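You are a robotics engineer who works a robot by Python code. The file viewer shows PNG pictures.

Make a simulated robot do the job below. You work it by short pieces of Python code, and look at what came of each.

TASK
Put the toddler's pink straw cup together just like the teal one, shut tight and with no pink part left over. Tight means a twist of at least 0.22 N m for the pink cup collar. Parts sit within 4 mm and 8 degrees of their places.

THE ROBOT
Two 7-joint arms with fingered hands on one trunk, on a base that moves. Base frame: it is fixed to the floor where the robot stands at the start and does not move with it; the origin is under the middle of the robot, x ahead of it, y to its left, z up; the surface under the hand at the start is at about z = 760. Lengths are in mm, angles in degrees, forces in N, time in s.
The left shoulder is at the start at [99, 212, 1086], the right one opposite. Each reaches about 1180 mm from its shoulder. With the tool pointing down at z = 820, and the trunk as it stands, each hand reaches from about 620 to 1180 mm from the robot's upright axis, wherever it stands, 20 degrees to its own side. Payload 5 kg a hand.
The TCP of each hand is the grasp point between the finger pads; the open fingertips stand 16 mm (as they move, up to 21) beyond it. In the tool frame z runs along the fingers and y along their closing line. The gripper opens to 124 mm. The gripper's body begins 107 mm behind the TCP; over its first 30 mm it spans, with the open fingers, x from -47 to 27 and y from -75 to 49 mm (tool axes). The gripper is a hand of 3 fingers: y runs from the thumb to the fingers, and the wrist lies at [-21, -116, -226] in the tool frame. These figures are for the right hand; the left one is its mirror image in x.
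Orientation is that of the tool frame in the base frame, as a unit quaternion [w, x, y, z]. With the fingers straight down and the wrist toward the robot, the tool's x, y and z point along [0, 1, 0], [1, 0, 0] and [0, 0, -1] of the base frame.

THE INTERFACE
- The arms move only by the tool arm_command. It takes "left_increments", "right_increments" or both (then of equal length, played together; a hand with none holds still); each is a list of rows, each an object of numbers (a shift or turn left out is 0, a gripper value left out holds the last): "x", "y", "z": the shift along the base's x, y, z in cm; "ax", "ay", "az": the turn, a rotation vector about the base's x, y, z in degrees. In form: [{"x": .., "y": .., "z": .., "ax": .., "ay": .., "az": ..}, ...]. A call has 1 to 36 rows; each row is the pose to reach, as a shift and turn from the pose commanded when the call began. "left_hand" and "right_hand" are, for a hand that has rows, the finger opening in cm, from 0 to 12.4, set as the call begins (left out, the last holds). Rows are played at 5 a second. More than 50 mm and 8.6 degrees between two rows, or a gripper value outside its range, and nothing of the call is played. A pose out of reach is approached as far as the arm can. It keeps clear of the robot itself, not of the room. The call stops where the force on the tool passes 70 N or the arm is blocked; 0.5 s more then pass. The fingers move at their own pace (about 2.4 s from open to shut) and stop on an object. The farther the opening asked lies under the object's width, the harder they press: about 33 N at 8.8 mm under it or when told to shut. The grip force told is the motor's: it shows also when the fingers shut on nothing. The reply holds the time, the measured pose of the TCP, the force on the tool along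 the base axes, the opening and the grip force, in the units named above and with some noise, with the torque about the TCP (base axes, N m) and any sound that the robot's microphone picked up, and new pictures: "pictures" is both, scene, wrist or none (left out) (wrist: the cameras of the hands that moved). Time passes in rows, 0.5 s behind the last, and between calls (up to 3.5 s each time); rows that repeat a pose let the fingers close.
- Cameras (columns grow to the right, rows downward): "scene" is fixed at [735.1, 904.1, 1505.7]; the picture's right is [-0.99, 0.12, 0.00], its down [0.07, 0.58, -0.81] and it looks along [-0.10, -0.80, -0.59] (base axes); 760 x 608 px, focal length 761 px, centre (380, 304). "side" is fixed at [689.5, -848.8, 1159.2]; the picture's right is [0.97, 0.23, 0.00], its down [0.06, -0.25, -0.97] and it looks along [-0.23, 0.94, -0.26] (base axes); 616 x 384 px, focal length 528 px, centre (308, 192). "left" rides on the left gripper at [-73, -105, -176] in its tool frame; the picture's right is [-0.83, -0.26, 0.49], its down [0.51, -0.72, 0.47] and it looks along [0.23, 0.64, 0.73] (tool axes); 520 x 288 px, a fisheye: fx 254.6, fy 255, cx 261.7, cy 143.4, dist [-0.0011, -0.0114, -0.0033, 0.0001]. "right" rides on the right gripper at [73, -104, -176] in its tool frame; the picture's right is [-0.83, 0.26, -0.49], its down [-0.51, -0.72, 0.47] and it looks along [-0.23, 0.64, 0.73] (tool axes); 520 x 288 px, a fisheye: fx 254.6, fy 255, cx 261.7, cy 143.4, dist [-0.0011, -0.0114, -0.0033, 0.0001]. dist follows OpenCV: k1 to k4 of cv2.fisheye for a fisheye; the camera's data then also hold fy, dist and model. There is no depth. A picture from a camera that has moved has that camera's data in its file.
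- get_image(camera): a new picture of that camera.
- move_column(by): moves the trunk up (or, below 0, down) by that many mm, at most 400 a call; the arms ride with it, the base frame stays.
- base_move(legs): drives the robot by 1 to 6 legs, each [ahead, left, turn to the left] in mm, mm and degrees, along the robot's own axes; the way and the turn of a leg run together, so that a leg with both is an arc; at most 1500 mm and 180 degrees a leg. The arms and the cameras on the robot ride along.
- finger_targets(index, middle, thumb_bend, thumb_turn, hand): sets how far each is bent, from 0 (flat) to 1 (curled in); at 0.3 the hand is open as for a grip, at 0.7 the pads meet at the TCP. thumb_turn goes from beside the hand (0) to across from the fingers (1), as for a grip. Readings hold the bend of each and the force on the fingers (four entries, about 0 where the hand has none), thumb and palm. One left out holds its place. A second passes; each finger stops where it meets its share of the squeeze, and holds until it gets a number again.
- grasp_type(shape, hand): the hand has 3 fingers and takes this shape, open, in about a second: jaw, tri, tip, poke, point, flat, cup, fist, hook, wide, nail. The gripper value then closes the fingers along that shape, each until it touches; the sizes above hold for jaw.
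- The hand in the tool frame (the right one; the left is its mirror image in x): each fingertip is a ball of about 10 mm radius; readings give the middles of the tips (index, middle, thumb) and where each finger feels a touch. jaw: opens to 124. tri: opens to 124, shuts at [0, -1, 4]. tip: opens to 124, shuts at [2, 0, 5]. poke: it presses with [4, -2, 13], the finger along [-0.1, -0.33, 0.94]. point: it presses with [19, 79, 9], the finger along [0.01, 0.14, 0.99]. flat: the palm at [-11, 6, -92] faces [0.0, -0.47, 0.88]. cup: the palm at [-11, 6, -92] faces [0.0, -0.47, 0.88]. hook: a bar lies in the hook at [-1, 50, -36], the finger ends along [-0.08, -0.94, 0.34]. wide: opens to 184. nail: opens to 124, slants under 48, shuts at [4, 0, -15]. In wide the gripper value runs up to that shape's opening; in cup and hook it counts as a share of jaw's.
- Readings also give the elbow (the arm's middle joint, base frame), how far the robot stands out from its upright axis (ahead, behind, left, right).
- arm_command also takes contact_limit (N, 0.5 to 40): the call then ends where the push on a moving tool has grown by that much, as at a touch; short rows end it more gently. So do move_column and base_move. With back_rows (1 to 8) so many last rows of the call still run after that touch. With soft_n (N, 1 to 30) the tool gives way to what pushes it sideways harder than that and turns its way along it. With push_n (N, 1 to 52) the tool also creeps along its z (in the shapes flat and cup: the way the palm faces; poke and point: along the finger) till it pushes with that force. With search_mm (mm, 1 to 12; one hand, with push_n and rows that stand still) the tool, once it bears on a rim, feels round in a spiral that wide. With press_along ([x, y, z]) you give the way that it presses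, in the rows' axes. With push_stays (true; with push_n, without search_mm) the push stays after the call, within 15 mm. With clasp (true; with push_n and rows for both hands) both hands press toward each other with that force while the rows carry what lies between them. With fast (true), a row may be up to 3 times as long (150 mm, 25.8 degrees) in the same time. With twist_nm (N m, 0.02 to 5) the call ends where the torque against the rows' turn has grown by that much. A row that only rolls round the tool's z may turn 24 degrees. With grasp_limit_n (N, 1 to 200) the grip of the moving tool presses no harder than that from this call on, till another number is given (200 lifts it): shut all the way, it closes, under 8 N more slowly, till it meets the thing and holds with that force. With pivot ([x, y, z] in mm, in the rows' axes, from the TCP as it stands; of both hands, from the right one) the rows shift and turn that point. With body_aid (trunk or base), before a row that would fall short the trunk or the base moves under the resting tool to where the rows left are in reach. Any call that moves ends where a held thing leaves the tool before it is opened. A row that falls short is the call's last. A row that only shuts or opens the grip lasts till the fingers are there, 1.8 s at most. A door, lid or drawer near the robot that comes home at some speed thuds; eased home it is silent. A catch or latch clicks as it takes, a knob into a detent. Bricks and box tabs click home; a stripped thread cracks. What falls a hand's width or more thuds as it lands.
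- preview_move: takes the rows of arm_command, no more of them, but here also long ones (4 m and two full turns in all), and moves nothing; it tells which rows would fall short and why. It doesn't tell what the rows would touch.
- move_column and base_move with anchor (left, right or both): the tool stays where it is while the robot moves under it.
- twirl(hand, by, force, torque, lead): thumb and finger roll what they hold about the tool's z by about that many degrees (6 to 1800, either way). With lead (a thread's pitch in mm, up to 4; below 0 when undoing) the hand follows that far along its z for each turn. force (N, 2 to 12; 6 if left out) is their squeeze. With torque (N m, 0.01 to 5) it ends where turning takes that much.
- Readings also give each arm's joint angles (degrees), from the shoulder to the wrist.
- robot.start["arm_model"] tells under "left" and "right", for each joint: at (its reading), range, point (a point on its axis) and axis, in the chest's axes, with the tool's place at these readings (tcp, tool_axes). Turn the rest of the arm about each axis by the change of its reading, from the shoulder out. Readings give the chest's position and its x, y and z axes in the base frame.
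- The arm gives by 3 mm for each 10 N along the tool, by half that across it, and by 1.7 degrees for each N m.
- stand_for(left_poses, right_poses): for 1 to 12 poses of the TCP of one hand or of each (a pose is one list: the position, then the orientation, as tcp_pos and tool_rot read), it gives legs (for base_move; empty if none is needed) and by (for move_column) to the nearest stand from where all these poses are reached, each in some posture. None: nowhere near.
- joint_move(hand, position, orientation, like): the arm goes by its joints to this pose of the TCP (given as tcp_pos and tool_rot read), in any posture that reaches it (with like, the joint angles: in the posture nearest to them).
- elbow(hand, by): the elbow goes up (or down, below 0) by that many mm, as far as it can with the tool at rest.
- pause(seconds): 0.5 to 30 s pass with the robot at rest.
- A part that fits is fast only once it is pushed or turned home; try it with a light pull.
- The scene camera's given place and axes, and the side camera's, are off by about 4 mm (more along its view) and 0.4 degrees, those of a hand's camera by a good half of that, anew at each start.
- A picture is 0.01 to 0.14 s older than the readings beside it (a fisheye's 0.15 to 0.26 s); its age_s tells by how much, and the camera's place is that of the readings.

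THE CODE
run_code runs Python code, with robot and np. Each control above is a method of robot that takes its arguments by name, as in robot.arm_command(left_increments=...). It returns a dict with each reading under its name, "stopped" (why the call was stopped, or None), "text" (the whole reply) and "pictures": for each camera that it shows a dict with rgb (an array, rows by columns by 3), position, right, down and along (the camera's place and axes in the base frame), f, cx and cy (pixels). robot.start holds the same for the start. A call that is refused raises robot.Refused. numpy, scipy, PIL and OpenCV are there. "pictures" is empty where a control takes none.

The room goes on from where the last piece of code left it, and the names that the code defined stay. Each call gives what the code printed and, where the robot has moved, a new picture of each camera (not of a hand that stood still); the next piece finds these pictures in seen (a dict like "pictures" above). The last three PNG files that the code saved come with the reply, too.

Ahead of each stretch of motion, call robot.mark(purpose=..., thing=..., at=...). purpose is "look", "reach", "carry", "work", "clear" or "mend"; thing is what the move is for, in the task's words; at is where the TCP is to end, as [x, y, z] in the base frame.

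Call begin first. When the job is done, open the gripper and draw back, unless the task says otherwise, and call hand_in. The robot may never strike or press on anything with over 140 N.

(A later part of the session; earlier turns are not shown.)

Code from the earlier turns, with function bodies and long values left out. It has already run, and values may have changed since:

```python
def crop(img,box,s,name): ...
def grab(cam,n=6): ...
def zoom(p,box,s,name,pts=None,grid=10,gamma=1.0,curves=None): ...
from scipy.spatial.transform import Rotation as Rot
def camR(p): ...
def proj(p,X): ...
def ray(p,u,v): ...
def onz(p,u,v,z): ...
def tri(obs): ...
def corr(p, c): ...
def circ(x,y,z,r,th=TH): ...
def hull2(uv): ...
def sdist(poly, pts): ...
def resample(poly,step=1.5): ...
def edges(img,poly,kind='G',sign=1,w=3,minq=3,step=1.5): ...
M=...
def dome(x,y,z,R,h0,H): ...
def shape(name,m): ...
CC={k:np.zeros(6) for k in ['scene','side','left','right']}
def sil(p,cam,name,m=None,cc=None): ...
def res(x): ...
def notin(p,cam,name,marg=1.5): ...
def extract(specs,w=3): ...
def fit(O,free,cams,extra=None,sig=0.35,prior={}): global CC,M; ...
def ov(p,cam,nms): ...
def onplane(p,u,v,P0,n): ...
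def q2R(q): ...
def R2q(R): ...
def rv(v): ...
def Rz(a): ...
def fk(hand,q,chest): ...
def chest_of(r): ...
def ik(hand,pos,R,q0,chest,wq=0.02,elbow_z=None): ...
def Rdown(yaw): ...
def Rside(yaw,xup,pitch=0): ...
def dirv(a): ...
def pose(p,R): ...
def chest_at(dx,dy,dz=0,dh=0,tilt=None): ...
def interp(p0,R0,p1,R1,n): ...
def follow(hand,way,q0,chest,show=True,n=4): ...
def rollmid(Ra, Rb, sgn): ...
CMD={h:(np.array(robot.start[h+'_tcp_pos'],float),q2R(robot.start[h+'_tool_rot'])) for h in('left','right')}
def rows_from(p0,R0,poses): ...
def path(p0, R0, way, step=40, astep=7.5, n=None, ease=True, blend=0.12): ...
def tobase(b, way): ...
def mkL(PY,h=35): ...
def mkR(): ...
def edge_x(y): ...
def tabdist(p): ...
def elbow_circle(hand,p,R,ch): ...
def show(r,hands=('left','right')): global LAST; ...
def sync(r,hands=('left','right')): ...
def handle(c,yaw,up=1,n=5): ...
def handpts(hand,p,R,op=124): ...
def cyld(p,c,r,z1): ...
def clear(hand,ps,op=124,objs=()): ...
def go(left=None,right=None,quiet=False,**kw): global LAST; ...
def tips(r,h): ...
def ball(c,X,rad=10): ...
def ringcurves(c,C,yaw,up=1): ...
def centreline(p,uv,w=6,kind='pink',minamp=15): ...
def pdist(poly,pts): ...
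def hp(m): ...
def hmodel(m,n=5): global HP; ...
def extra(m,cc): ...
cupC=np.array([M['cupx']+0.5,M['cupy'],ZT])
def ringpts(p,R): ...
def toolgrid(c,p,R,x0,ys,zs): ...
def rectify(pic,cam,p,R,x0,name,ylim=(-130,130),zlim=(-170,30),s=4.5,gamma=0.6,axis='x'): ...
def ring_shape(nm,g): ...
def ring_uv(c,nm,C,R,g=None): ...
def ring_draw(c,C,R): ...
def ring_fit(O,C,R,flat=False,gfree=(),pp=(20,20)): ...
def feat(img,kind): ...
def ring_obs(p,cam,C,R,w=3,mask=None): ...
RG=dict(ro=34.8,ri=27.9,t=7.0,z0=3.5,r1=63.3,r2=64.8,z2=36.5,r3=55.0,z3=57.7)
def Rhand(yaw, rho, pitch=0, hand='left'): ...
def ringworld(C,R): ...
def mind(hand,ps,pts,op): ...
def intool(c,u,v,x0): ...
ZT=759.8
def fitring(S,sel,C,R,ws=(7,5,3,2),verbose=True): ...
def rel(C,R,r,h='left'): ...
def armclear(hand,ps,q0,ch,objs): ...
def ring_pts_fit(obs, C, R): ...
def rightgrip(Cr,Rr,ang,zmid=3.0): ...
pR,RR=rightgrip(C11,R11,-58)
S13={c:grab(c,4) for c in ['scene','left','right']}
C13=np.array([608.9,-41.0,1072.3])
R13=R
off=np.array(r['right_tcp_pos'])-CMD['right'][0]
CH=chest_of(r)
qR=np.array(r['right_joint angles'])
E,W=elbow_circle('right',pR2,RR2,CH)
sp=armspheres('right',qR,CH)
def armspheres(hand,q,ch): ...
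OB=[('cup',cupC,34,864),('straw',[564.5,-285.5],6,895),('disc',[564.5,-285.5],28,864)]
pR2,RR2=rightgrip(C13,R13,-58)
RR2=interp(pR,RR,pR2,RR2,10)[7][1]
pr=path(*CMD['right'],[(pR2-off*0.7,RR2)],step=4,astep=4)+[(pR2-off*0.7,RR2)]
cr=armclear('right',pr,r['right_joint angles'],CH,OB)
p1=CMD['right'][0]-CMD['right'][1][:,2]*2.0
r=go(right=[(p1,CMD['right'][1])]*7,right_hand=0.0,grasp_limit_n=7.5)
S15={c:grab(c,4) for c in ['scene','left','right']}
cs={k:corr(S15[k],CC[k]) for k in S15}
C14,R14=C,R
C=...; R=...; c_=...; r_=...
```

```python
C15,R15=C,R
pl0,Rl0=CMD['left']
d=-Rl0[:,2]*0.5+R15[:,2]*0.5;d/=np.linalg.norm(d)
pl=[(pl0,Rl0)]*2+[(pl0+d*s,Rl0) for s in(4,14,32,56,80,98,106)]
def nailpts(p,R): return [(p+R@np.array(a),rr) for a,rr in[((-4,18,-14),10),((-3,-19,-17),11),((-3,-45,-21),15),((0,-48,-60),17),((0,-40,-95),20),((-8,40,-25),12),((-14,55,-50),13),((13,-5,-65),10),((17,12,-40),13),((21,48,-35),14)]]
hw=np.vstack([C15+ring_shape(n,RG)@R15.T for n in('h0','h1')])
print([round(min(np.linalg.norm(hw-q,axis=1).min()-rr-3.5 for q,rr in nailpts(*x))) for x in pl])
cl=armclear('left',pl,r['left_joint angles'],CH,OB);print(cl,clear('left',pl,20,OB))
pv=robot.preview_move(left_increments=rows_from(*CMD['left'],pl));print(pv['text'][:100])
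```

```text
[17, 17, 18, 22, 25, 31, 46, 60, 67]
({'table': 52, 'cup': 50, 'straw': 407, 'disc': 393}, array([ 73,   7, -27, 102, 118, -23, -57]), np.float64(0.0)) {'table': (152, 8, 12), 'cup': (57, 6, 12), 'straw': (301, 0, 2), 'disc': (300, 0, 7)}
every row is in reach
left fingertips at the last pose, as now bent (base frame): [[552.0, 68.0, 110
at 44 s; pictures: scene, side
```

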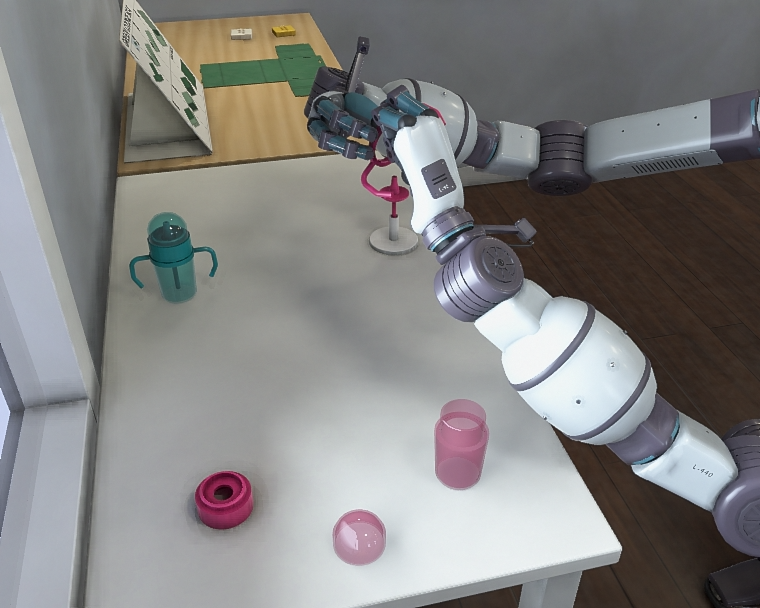

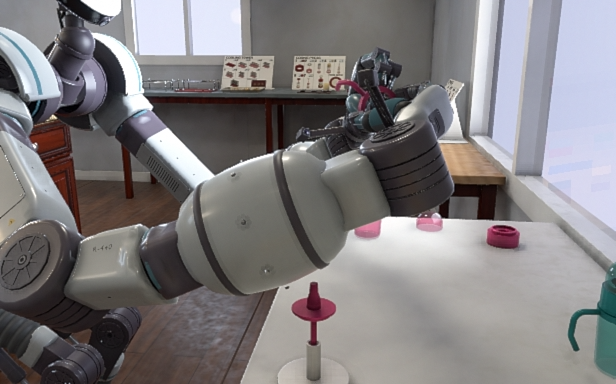

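```python
robot.mark(purpose='clear',thing='pink handle ring',at=[float(v) for v in pl[-1][0]])
r=go(left=[(pl0,Rl0)]+pl,left_hand=1.8)
print({k:r.get(k) for k in('right_tcp_pos','right_finger forces','right_touch','right_fingertips','right_width')})
S16={c:grab(c,4) for c in ['scene','left','right']};cs={k:corr(S16[k],CC[k]) for k in S16}
for sel in(('right',),('left',),('left','right','scene')):
    C,R=fitring(S16,sel,C15,R15,ws=(4,3,2),verbose=False);c_,r_=rel(C,R,r,'right');print(sel,C,'in right tool',c_+3.5*r_[:,2],r_[:,2],r_[:,0])
zoom(S16['right'],(170,110,330,288),5,'a.png',gamma=0.7,curves=ring_draw(cs['right'],C,R))
```

```text
left meas-cmd [-1.5 -1.  -1.4] [-0.1   0.13 -0.11]
stopped: None t 46.9
   left_tcp_pos: [560.8, 55.8, 1098.6]
   left_tool_rot: [0.705, 0.676, 0.207, 0.06]
   left_contact_force: [-0.5, 0.4, -0.5]
   left_torque: [-0.07, -0.01, -0.01]
   left_width: 17.8
   left_grasp_force: 0.1
   left_shape: nail
   left_bend: [0.73, 0.93, 0.5, 1.0]
   left_finger forces: [0.0, 0.0, 0.0, 0.0, 0.0, 0.1]
   left_fingertips: [[-5.0, 18.7, -14.7], [12.2, -4.8, -57.3], [-3.1, -20.1, -16.0]]
   left_joint angles: [73.6, 8.8, -28.7, 101.6, 122.0, -21.0, -60.2]
   left_elbow: [154.9, 445.7, 727.2]
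   left joints allow a turn about the tool's z of: [160.0, -60.0]
   robot x, y, heading: [-223.7, 127.3, 6.7]
   chest position: [-139.5, 139.9, 1098.1]
{'right_tcp_pos': [609.7, -42.6, 1071.5], 'right_finger forces': [3.0, 3.7, 0.1, 0.0, 7.1, 0.0], 'right_touch': [[9.9, 32.4, 4.6], [-8.7, 32.8, 4.5], [0.0, -34.1, 3.7]], 'right_fingertips': [[12.6, 40.0, 4.5], [-12.8, 40.4, 5.0], [0.6, -42.7, 3.9]], 'right_width': 61.6}
('right',) [ 609.42  -44.16 1074.37] in right tool [ 2.77 -0.43  2.21] [-0.07 -0.02  1.  ] [-0.85  0.52 -0.05]
('left',) [ 603.75  -36.47 1073.34] in right tool [ 2.26 -0.03 11.79] [-0.11  0.08  0.99] [-0.84  0.53 -0.14]
('left', 'right', 'scene') [ 609.04  -40.02 1073.69] in right tool [1.68 1.58 5.77] [-0.09 -0.01  1.  ] [-0.85  0.52 -0.07]
at 47 s; pictures: scene, left, side, a.png
```

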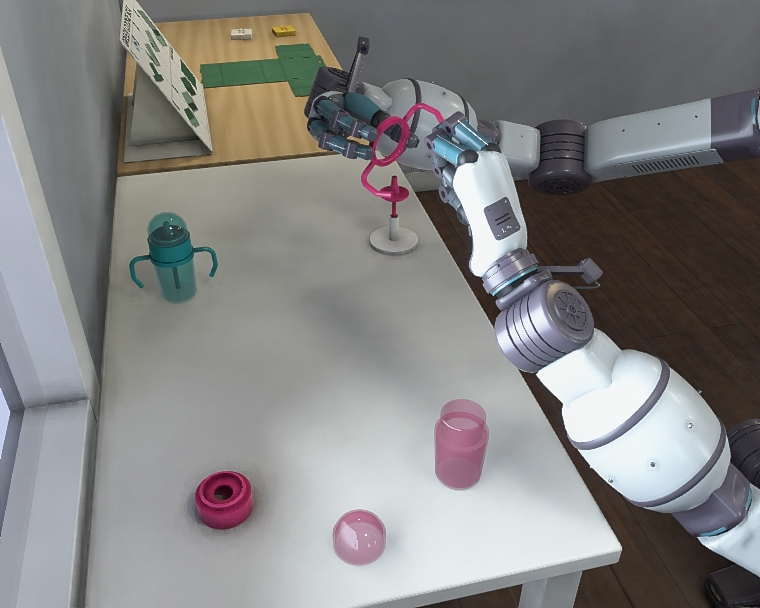

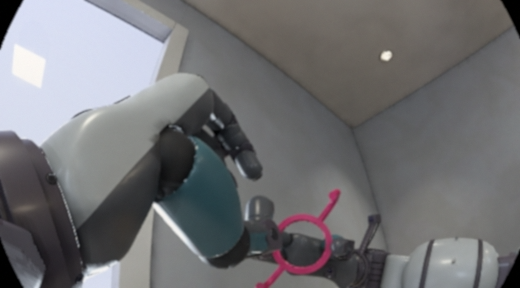

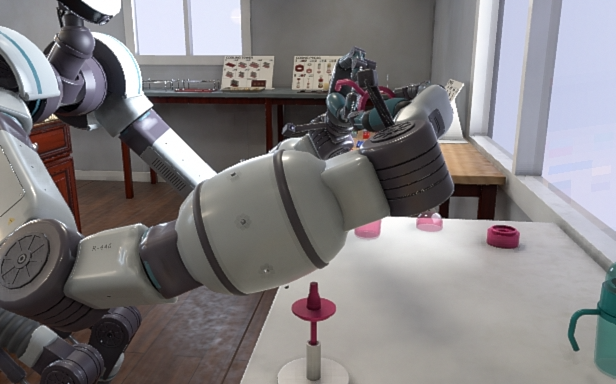

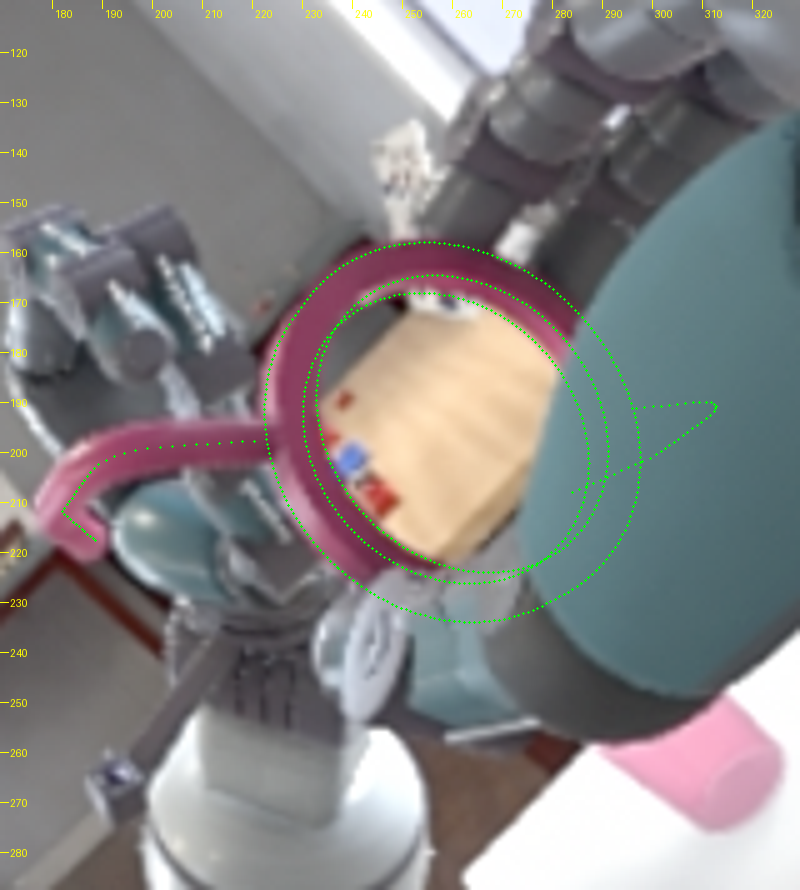

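```python
C,R=fitring(S16,('right','scene'),C15,R15,ws=(3,2),verbose=False);cR_,rR_=rel(C,R,r,'right');print(cR_,rR_[:,2],rR_[:,0])
CH=chest_of(r);qL=np.array(r['left_joint angles']);qR=np.array(r['right_joint angles'])
cupC=np.array([558.3,270.2,ZT]);PY=-12;RH=Rside(PY,0,12)
hold=cupC+[0,0,37]+RH[:,1]*0.5
p0,R0=CMD['left'];Rs_=interp(p0,R0,p0,RH,10)
pl=path(p0,R0,[(np.array([490,190,1000.]),Rs_[5][1]),(hold-RH[:,2]*95+[0,0,25],RH),(hold-RH[:,2]*50,RH),(hold,RH)],step=30,astep=7,blend=0.08)
print(len(pl),clear('left',pl,110,OB),armclear('left',pl,qL,CH,OB))
RYAW=46
p0,R0=CMD['right'];Rt=Rdown(RYAW);Rs_=interp(p0,R0,p0,Rt,10)
overR=cupC+[0,0,185]
pr=path(p0,R0,[(np.array([600,40,1075.]),Rs_[3][1]),(overR+[8,-40,60],Rs_[8][1]),(overR,Rt)],step=24,astep=5.5,blend=0.15)
n=max(len(pl),len(pr)+4);pr=[CMD['right']]*(n-len(pr))+pr;pl+=[pl[-1]]*(n-len(pl))
print(n,clear('right',pr,70,OB),armclear('right',pr,qR,CH,OB))
print('hand-hand',[round(min(np.linalg.norm(a-b)-ra-rb for a,ra in handpts('left',*l) for b,rb in handpts('right',*r_,70))) for l,r_ in zip(pl,pr)])
print('ring-left',[round(mind('left',[l],ringworld(r_[0]+r_[1]@cR_,r_[1]@rR_),124)) for l,r_ in zip(pl,pr)])
print('ring-cup',min(cyld(q,cupC,34,864) for r_ in pr for q in ringworld(r_[0]+r_[1]@cR_,r_[1]@rR_)))
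print(robot.preview_move(left_increments=rows_from(*CMD['left'],pl),right_increments=rows_from(*CMD['right'],pr))['text'])
```

```text
[1.64 3.35 3.8 ] [-0.09 -0.02  1.  ] [-0.85  0.52 -0.07]
20 {'table': (8, 19, 10), 'cup': (21, 18, 2), 'straw': (352, 0, 2), 'disc': (345, 0, 2)} ({'table': 56, 'cup': 71, 'straw': 488, 'disc': 466}, array([ 44,   1, -27, 116, 129,  62, -52]), np.float64(0.0))
24 {'table': (170, 23, 1), 'cup': (67, 23, 1), 'straw': (102, 0, 12), 'disc': (119, 0, 12)} ({'table': 140, 'cup': 262, 'straw': 31, 'disc': 46}, array([114,  28, -63, 100,  65, -79,  27]), np.float64(0.0))
hand-hand [100, 112, 128, 146, 159, 166, 174, 181, 187, 196, 204, 207, 209, 212, 216, 215, 208, 185, 160, 142, 132, 124, 120, 115]
ring-left [61, 77, 93, 108, 121, 132, 137, 137, 140, 146, 152, 154, 155, 157, 159, 160, 156, 141, 121, 111, 100, 79, 65, 57]
ring-cup 23.071180029509502
every row is in reach
left fingertips at the last pose, as now bent (base frame): [[549.0, 292.0, 804.0], [501.0, 278.0, 796.0], [540.0, 254.0, 802.0]]
right fingertips at the last pose, as now bent (base frame): [[576.0, 307.0, 939.0], [595.0, 289.0, 939.0], [528.0, 239.0, 940.0]]
at 47 s; pictures: scene, side
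```

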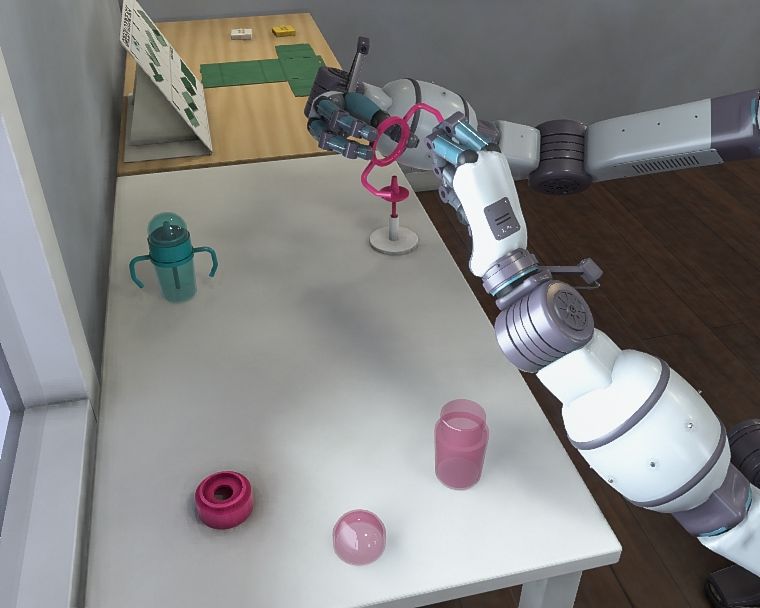

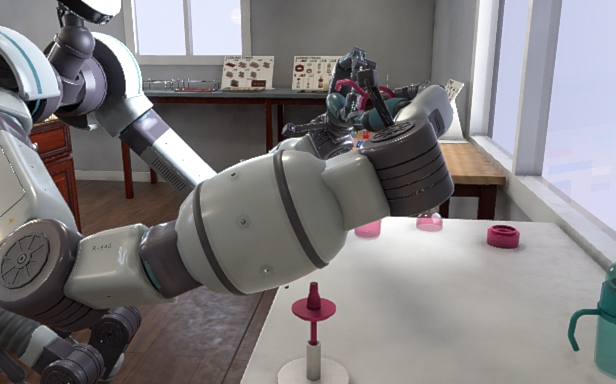

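```python
RH=Rside(PY,0,15);hold=cupC+[0,0,40]+RH[:,1]*0.5
p0,R0=CMD['left'];Rs_=interp(p0,R0,p0,RH,10)
pl=path(p0,R0,[(np.array([490,190,1000.]),Rs_[5][1]),(hold-RH[:,2]*100+[0,0,25],RH),(hold-RH[:,2]*45,RH)],step=25,astep=6,blend=0.08)
pl+=[pl[-1]]*(len(pr)-len(pl))
print(len(pl),len(pr),clear('left',pl+[(hold,RH)],110,OB),armclear('left',pl,qL,CH,OB))
print('ring-left',min(round(mind('left',[l],ringworld(r_[0]+r_[1]@cR_,r_[1]@rR_),124)) for l,r_ in zip(pl,pr)))
pv=robot.preview_move(left_increments=rows_from(*CMD['left'],pl),right_increments=rows_from(*CMD['right'],pr))['text'];print(pv[:60])
if 'every row' in pv and len(pl)==len(pr):
    robot.mark(purpose='carry',thing='pink handle ring',at=[float(v) for v in overR])
    r=robot.grasp_type(shape='jaw',hand='left')
    r=go(left=pl,right=pr,left_hand=9.5)
    S17={c:grab(c,4) for c in ['scene','left','right','side']};cs={k:corr(S17[k],CC[k]) for k in S17}
```

```text
24 24 {'table': (13, 24, 1), 'cup': (21, 24, 1), 'straw': (351, 0, 2), 'disc': (345, 0, 2)} ({'table': 56, 'cup': 72, 'straw': 504, 'disc': 488}, array([ 43,   4, -29, 123, 132,  70, -56]), np.float64(0.0))
ring-left 60
every row is in reach
left fingertips at the last pose, as n
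left meas-cmd [ 0.  -1.3 -1.1] [ 0.2  -0.07 -0.14]
right meas-cmd [ 0.3 -0.6 -0.1] [-0.06  0.15  0.21]
stopped: None t 53.2
   left_tcp_pos: [515.9, 278.4, 810.3]
   left_tool_rot: [0.606, 0.085, 0.789, -0.063]
   left_contact_force: [-0.2, 0.3, 0.9]
   left_torque: [-0.02, 0.01, -0.01]
   left_width: 97.3
   left_grasp_force: 0.0
   left_shape: jaw
   left_bend: [0.39, 0.39, 0.38, 0.98]
   left_finger forces: [0.1, 0.0, 0.0, 0.0, 0.0, 0.0]
   left_fingertips: [[-10.1, 57.4, 5.1], [15.7, 57.3, 5.0], [-0.2, -59.1, 4.0]]
   left_joint angles: [47.8, 11.9, -35.5, 122.9, 134.6, 76.3, -49.0]
   left_elbow: [-36.7, 444.7, 630.2]
   right_tcp_pos: [558.6, 269.6, 944.7]
   right_tool_rot: [-0.001, 0.373, 0.928, -0.001]
   right_contact_force: [-1.0, 0.4, 0.3]
   right_torque: [0.01, 0.03, 0.01]
   right_width: 61.7
   right_grasp_force: 7.5
   right_shape: tri
   right_bend: [0.5, 0.5, 0.5, 1.0]
   right_finger forces: [3.3, 4.0, 0.0, 0.0, 7.1, 0.0]
   right_fingertips: [[12.2, 40.3, 3.7], [-12.8, 40.4, 5.0], [0.6, -42.7, 3.9]]
   right_touch: [[9.3, 33.1, 3.6], [-9.1, 33.5, 5.2], [-0.1, -33.4, 3.6]]
   right_joint angles: [113.7, 28.1, -63.1, 100.1, 65.3, -79.4, 26.7]
   right_elbow: [353.2, -214.5, 1007.4]
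   left joints allow a turn about the tool's z of: [220.0, -80.0]
   right joints allow a turn about the tool's z of: [170.0, -180.0]
   robot x, y, heading: [-223.7, 127.4, 6.7]
   chest position: [-139.8, 138.9, 1097.2]
at 53 s; pictures: scene, right, left, side
```

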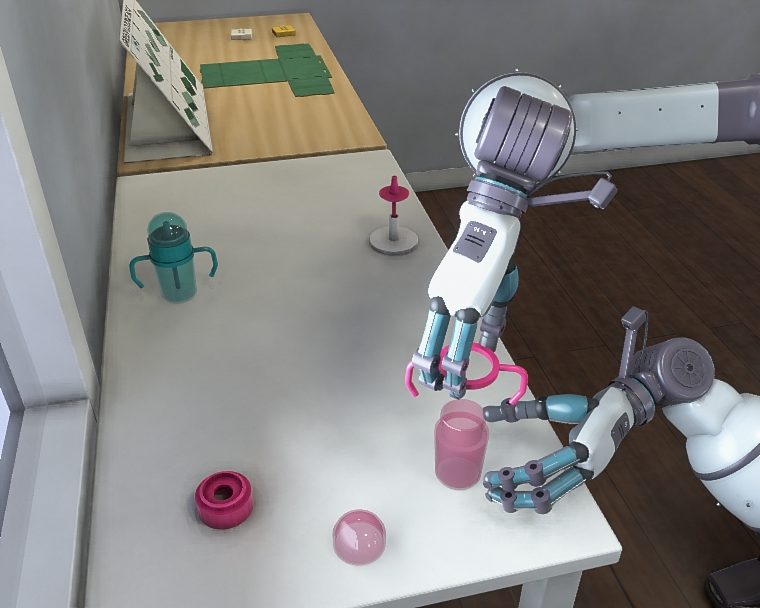

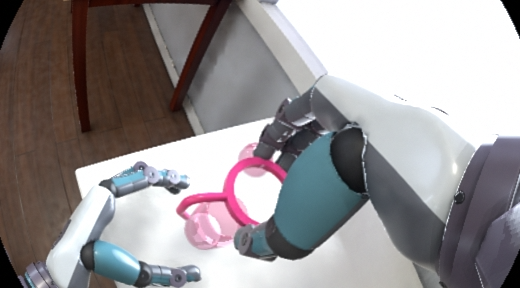

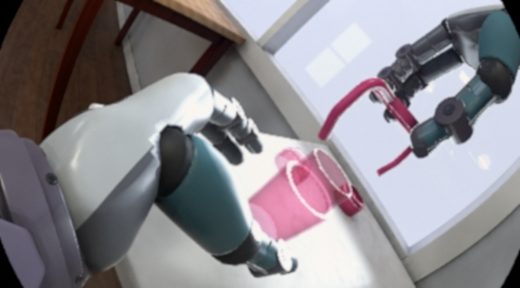

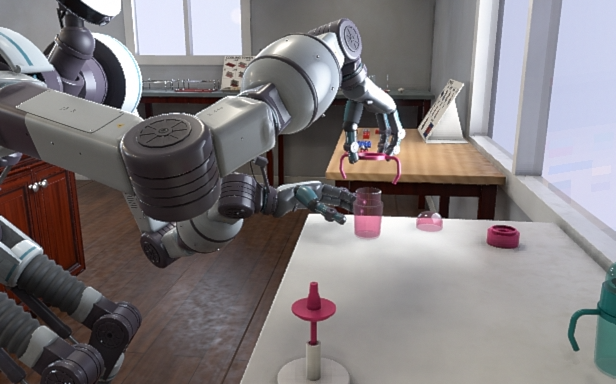

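```python
pRr=np.array(r['right_tcp_pos']);RRr=q2R(r['right_tool_rot'])
Cg,Rg=pRr+RRr@np.array([0.5,0,0.]),RRr@rR_
for sel in(('right',),('scene','side'),('left','scene'),('left','right','scene','side')):
    C,R=fitring(S17,sel,Cg,Rg,ws=(4,3,2),verbose=False);c_,r_=rel(C,R,r,'right');print(sel,C,'in right tool',c_+3.5*r_[:,2],r_[:,2],r_[:,0])
C17,R17=C,R
M['zt']=760.0
cupn=['cupbody','cuptop','cupsh']
zoom(S17['left'],(230,60,450,260),5,'a.png',gamma=0.9,curves=ring_draw(cs['left'],C,R)+ov(S17['left'],'left',cupn))
zoom(S17['right'],(160,140,300,288),7,'b.png',gamma=1.3,curves=ov(S17['right'],'right',cupn)+ring_draw(cs['right'],C,R))
zoom(S17['scene'],(395,320,545,500),6,'c.png',gamma=0.9,curves=ring_draw(cs['scene'],C,R)+ov(S17['scene'],'scene',cupn))
```

```text
('right',) [556.94 271.1  944.59] in right tool [ 2.2  -0.15  3.62] [-0.01 -0.02  1.  ] [-0.85  0.53  0.  ]
('scene', 'side') [558.69 271.41 943.6 ] in right tool [1.05 1.25 4.59] [-0.04 -0.03  1.  ] [-0.85  0.52 -0.02]
('left', 'scene') [559.17 272.54 945.29] in right tool [1.43 2.39 2.89] [-0.06 -0.04  1.  ] [-0.86  0.51 -0.03]
('left', 'right', 'scene', 'side') [557.78 271.45 944.02] in right tool [1.69 0.68 4.17] [-0.05 -0.02  1.  ] [-0.85  0.52 -0.03]
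at 53 s; pictures: a.png, b.png, c.png
```

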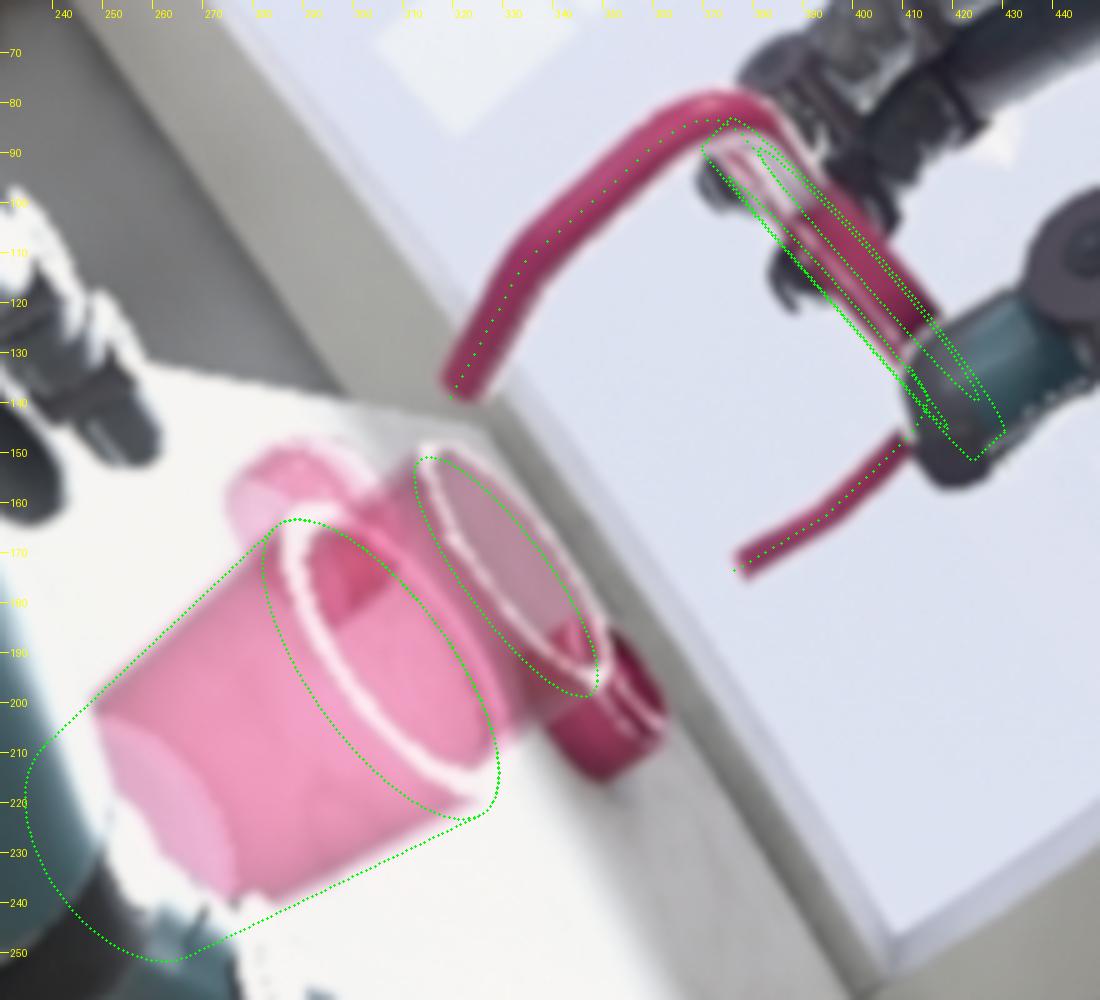

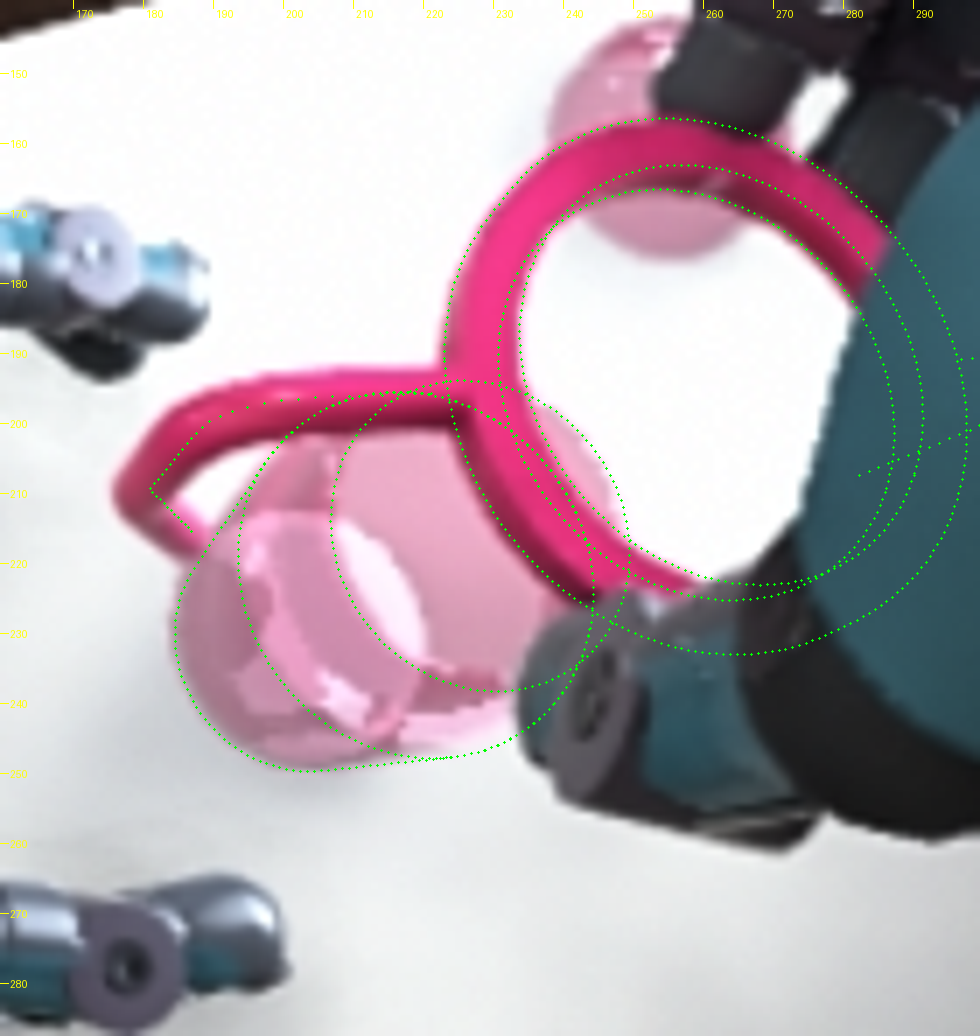

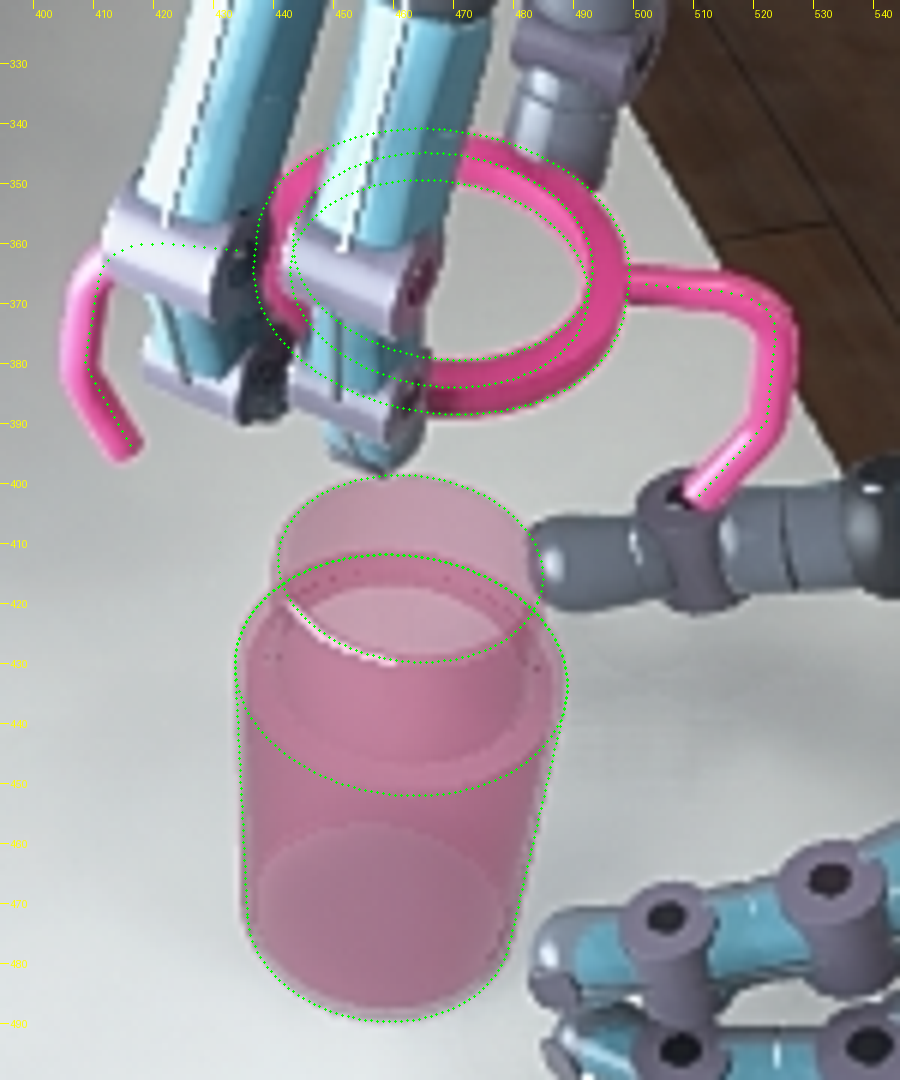

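```python
robot.mark(purpose='reach',thing='pink cup body',at=[float(v) for v in hold])
tgt=hold+[0,0.8,0.5]
pl=path(*CMD['left'],[(tgt,RH)],step=13)
r=go(left=pl,left_hand=7.6,quiet=True);print(r['stopped'],r['left_tcp_pos'],r['left_contact_force'],r['left_finger forces'],r['left_fingertips'])
if not r['stopped'] and max(r['left_finger forces'])<0.5:
    r=go(left=[CMD['left']]*5,left_hand=0.0,grasp_limit_n=12)
S18={c:grab(c,5) for c in ['scene','left','right','side']};cs={k:corr(S18[k],CC[k]) for k in S18}
zoom(S18['left'],(200,60,450,260),4.5,'a.png',gamma=0.9,curves=ov(S18['left'],'left',cupn))
zoom(S18['right'],(160,140,300,288),6,'b.png',gamma=1.3,curves=ov(S18['right'],'right',cupn))
zoom(S18['scene'],(405,380,545,510),7,'c.png',gamma=0.9,curves=ov(S18['scene'],'scene',cupn))
```

```text
left meas-cmd [-0.6  1.5 -1.2] [ 0.03 -0.13 -0.13]
None [557.8, 273.0, 799.1] [-0.4, 0.1, 0.9] [0.0, 0.0, 0.1, 0.0, 0.0, 0.1] [[-8.6, 46.5, 5.0], [15.2, 47.8, 4.7], [-0.1, -48.8, 4.3]]
left meas-cmd [-0.6  1.5 -1.3] [ 0.2  -0.07 -0.14]
stopped: None t 57.2
   left_tcp_pos: [557.8, 273.0, 799.0]
   left_tool_rot: [0.606, 0.085, 0.789, -0.063]
   left_contact_force: [-0.1, 0.1, 0.9]
   left_mean force: [-0.06, 0.03, 0.05]
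   left_torque: [0.0, 0.03, 0.03]
   left_width: 54.1
   left_grasp_force: 12.4
   left_shape: jaw
   left_bend: [0.53, 0.53, 0.52, 1.0]
   left_finger forces: [7.3, 5.1, 0.0, 0.0, 12.2, 0.0]
   left_fingertips: [[-8.3, 35.9, 4.9], [15.1, 35.5, 5.0], [0.3, -38.6, 3.4]]
   left_touch: [[-8.0, 29.8, 3.5], [15.1, 29.0, 5.9], [-0.4, -31.3, 1.8]]
   left_joint angles: [52.9, 12.7, -37.9, 116.4, 136.1, 76.2, -44.7]
   left_elbow: [1.9, 455.2, 640.1]
   left joints allow a turn about the tool's z of: [220.0, -80.0]
   robot x, y, heading: [-223.7, 127.4, 6.7]
   chest position: [-139.2, 139.5, 1098.0]
at 57 s; pictures: scene, left, side, a.png, b.png, c.png
```

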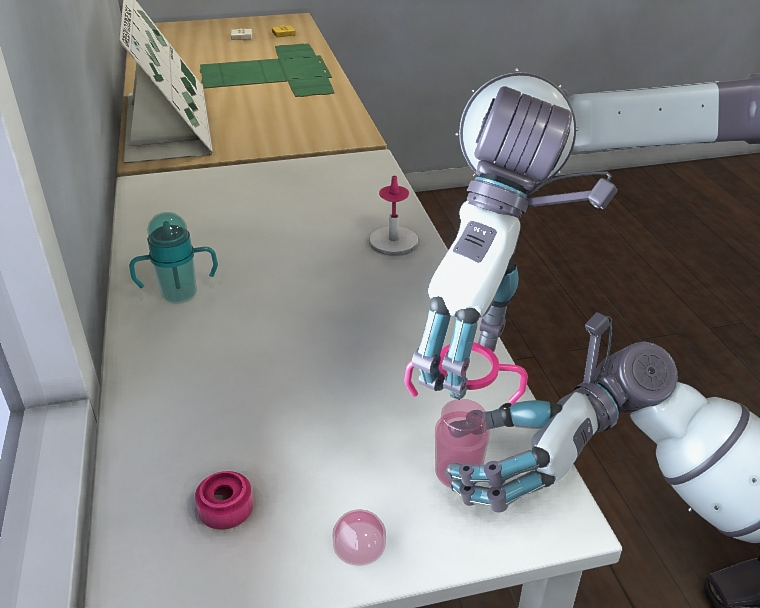

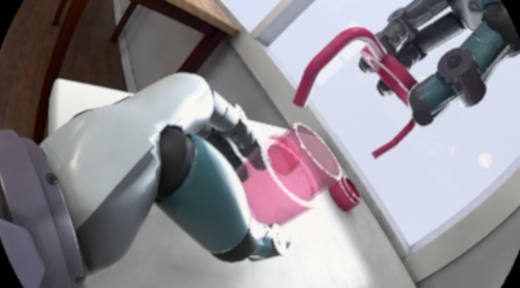

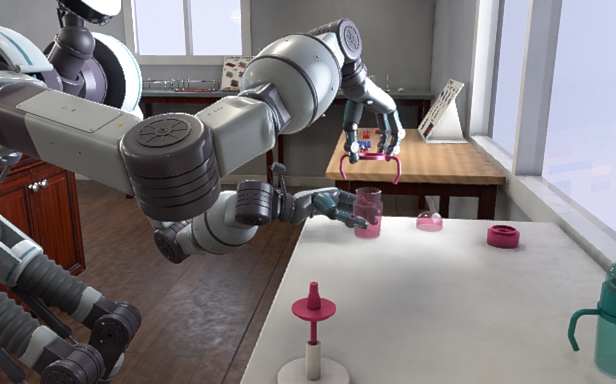

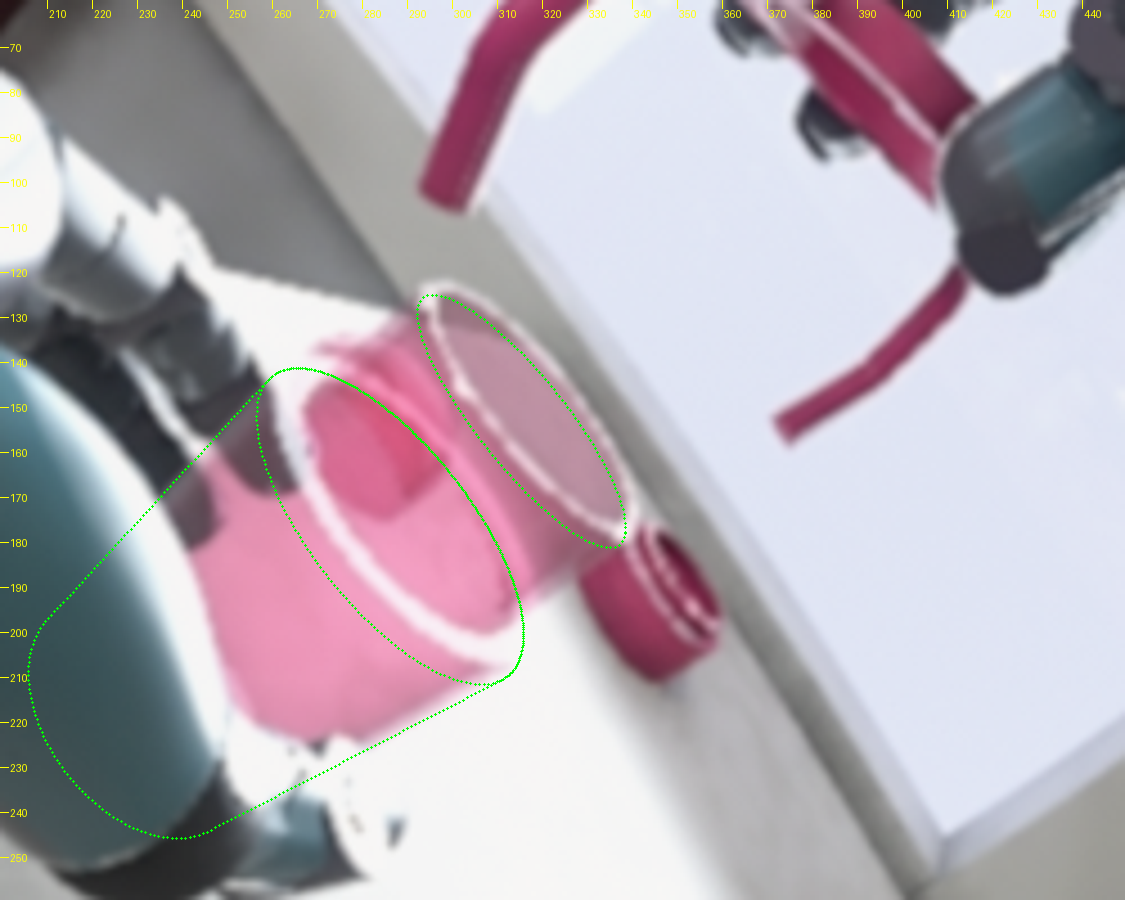

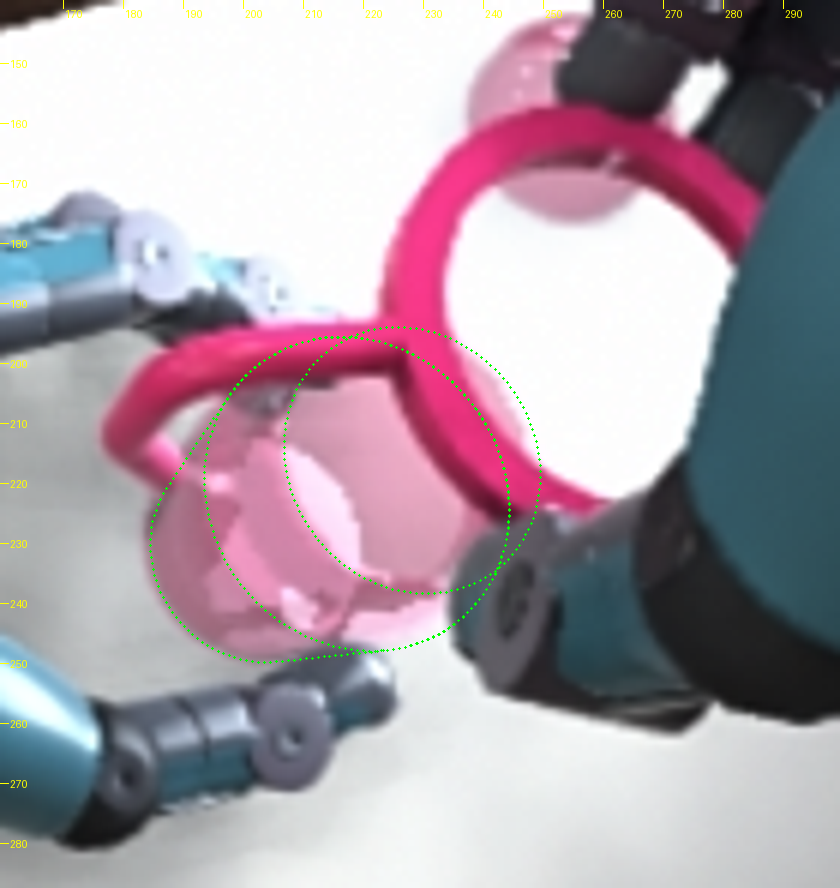

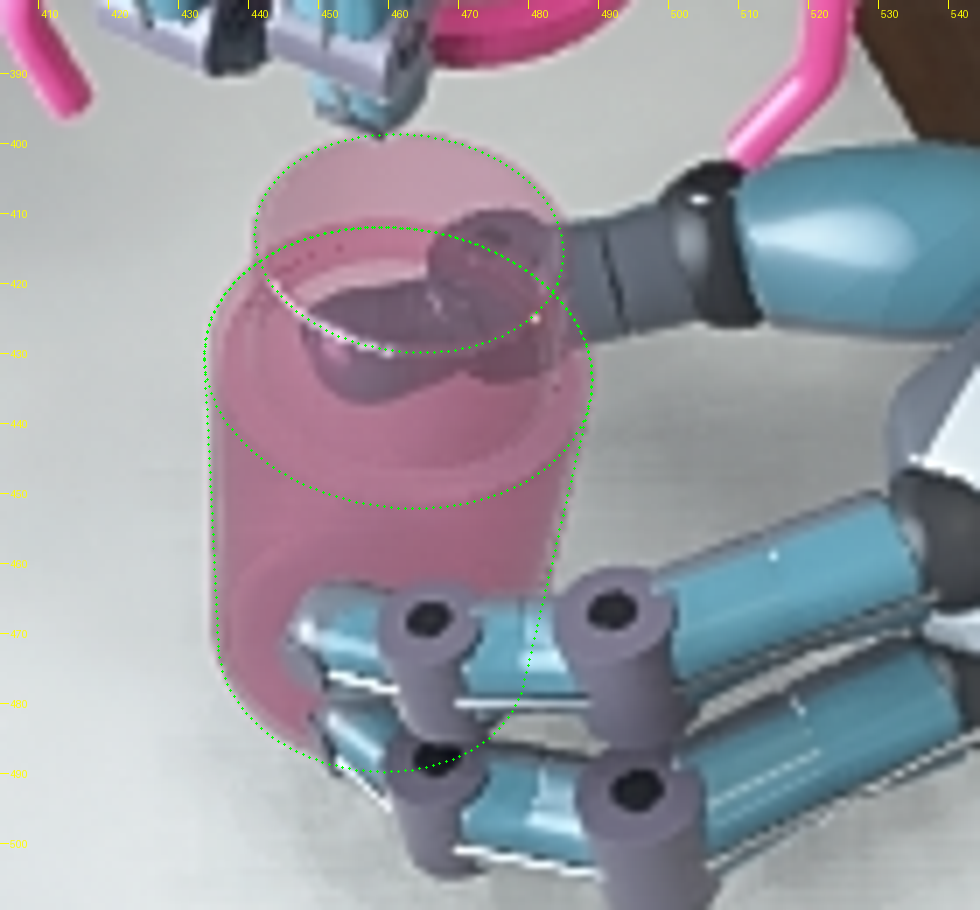

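```python
def level(Rt,ax_tool):
    # turn the tool so that the held thing's axis (tool frame) points straight down
    a=Rt@(np.array(ax_tool)/np.linalg.norm(ax_tool));w=np.cross(a,[0,0,-1.]);return Rot.from_rotvec(w).as_matrix()@Rt
Rt=level(Rdown(RYAW),[-0.035,-0.02,1])
cupXY=np.array([558.4,271.3])
def tcp_for(xy,z,Rt,c_tool): return np.array([xy[0],xy[1],z])-Rt@np.array(c_tool)
tgt=tcp_for(cupXY,863.5+4+3.5,Rt,[0.9,0.4,4.0]);print(tgt)
robot.mark(purpose='carry',thing='pink handle ring',at=[float(v) for v in tcp_for(cupXY,838,Rt,[0.9,0.4,4.0])])
pr=path(*CMD['right'],[(tgt,Rt)],step=16)+[(tgt,Rt)]
r=go(right=pr,quiet=True);print(r['stopped'],r['right_tcp_pos'],r['right_contact_force'],r['right_finger forces'],r['right_touch'],r['left_tcp_pos'])
S19={c:grab(c,5) for c in ['scene','left','right','side']};cs={k:corr(S19[k],CC[k]) for k in S19}
pRr=np.array(r['right_tcp_pos']);RRr=q2R(r['right_tool_rot'])
Cg,Rg=pRr+RRr@np.array([0.9,0.4,0.5]),RRr@r_
zoom(S19['left'],(250,80,390,220),8,'a.png',gamma=0.9)
zoom(S19['right'],(190,140,300,260),9,'b.png',gamma=1.3)
zoom(S19['scene'],(405,370,535,470),9,'c.png',gamma=0.9)
```

```text
[558.81 270.23 874.96]
right meas-cmd [ 0.2 -0.8 -1.2] [-0.26 -0.08  0.21]
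None [559.0, 269.4, 873.8] [-0.3, 0.9, 0.4] [3.2, 4.4, 0.1, 0.1, 7.3, 0.0] [[10.1, 33.4, 4.3], [-9.9, 33.3, 5.0], [0.0, -34.1, 4.7]] [557.8, 273.0, 799.0]
at 59 s; pictures: scene, right, side, a.png, b.png, c.png
```

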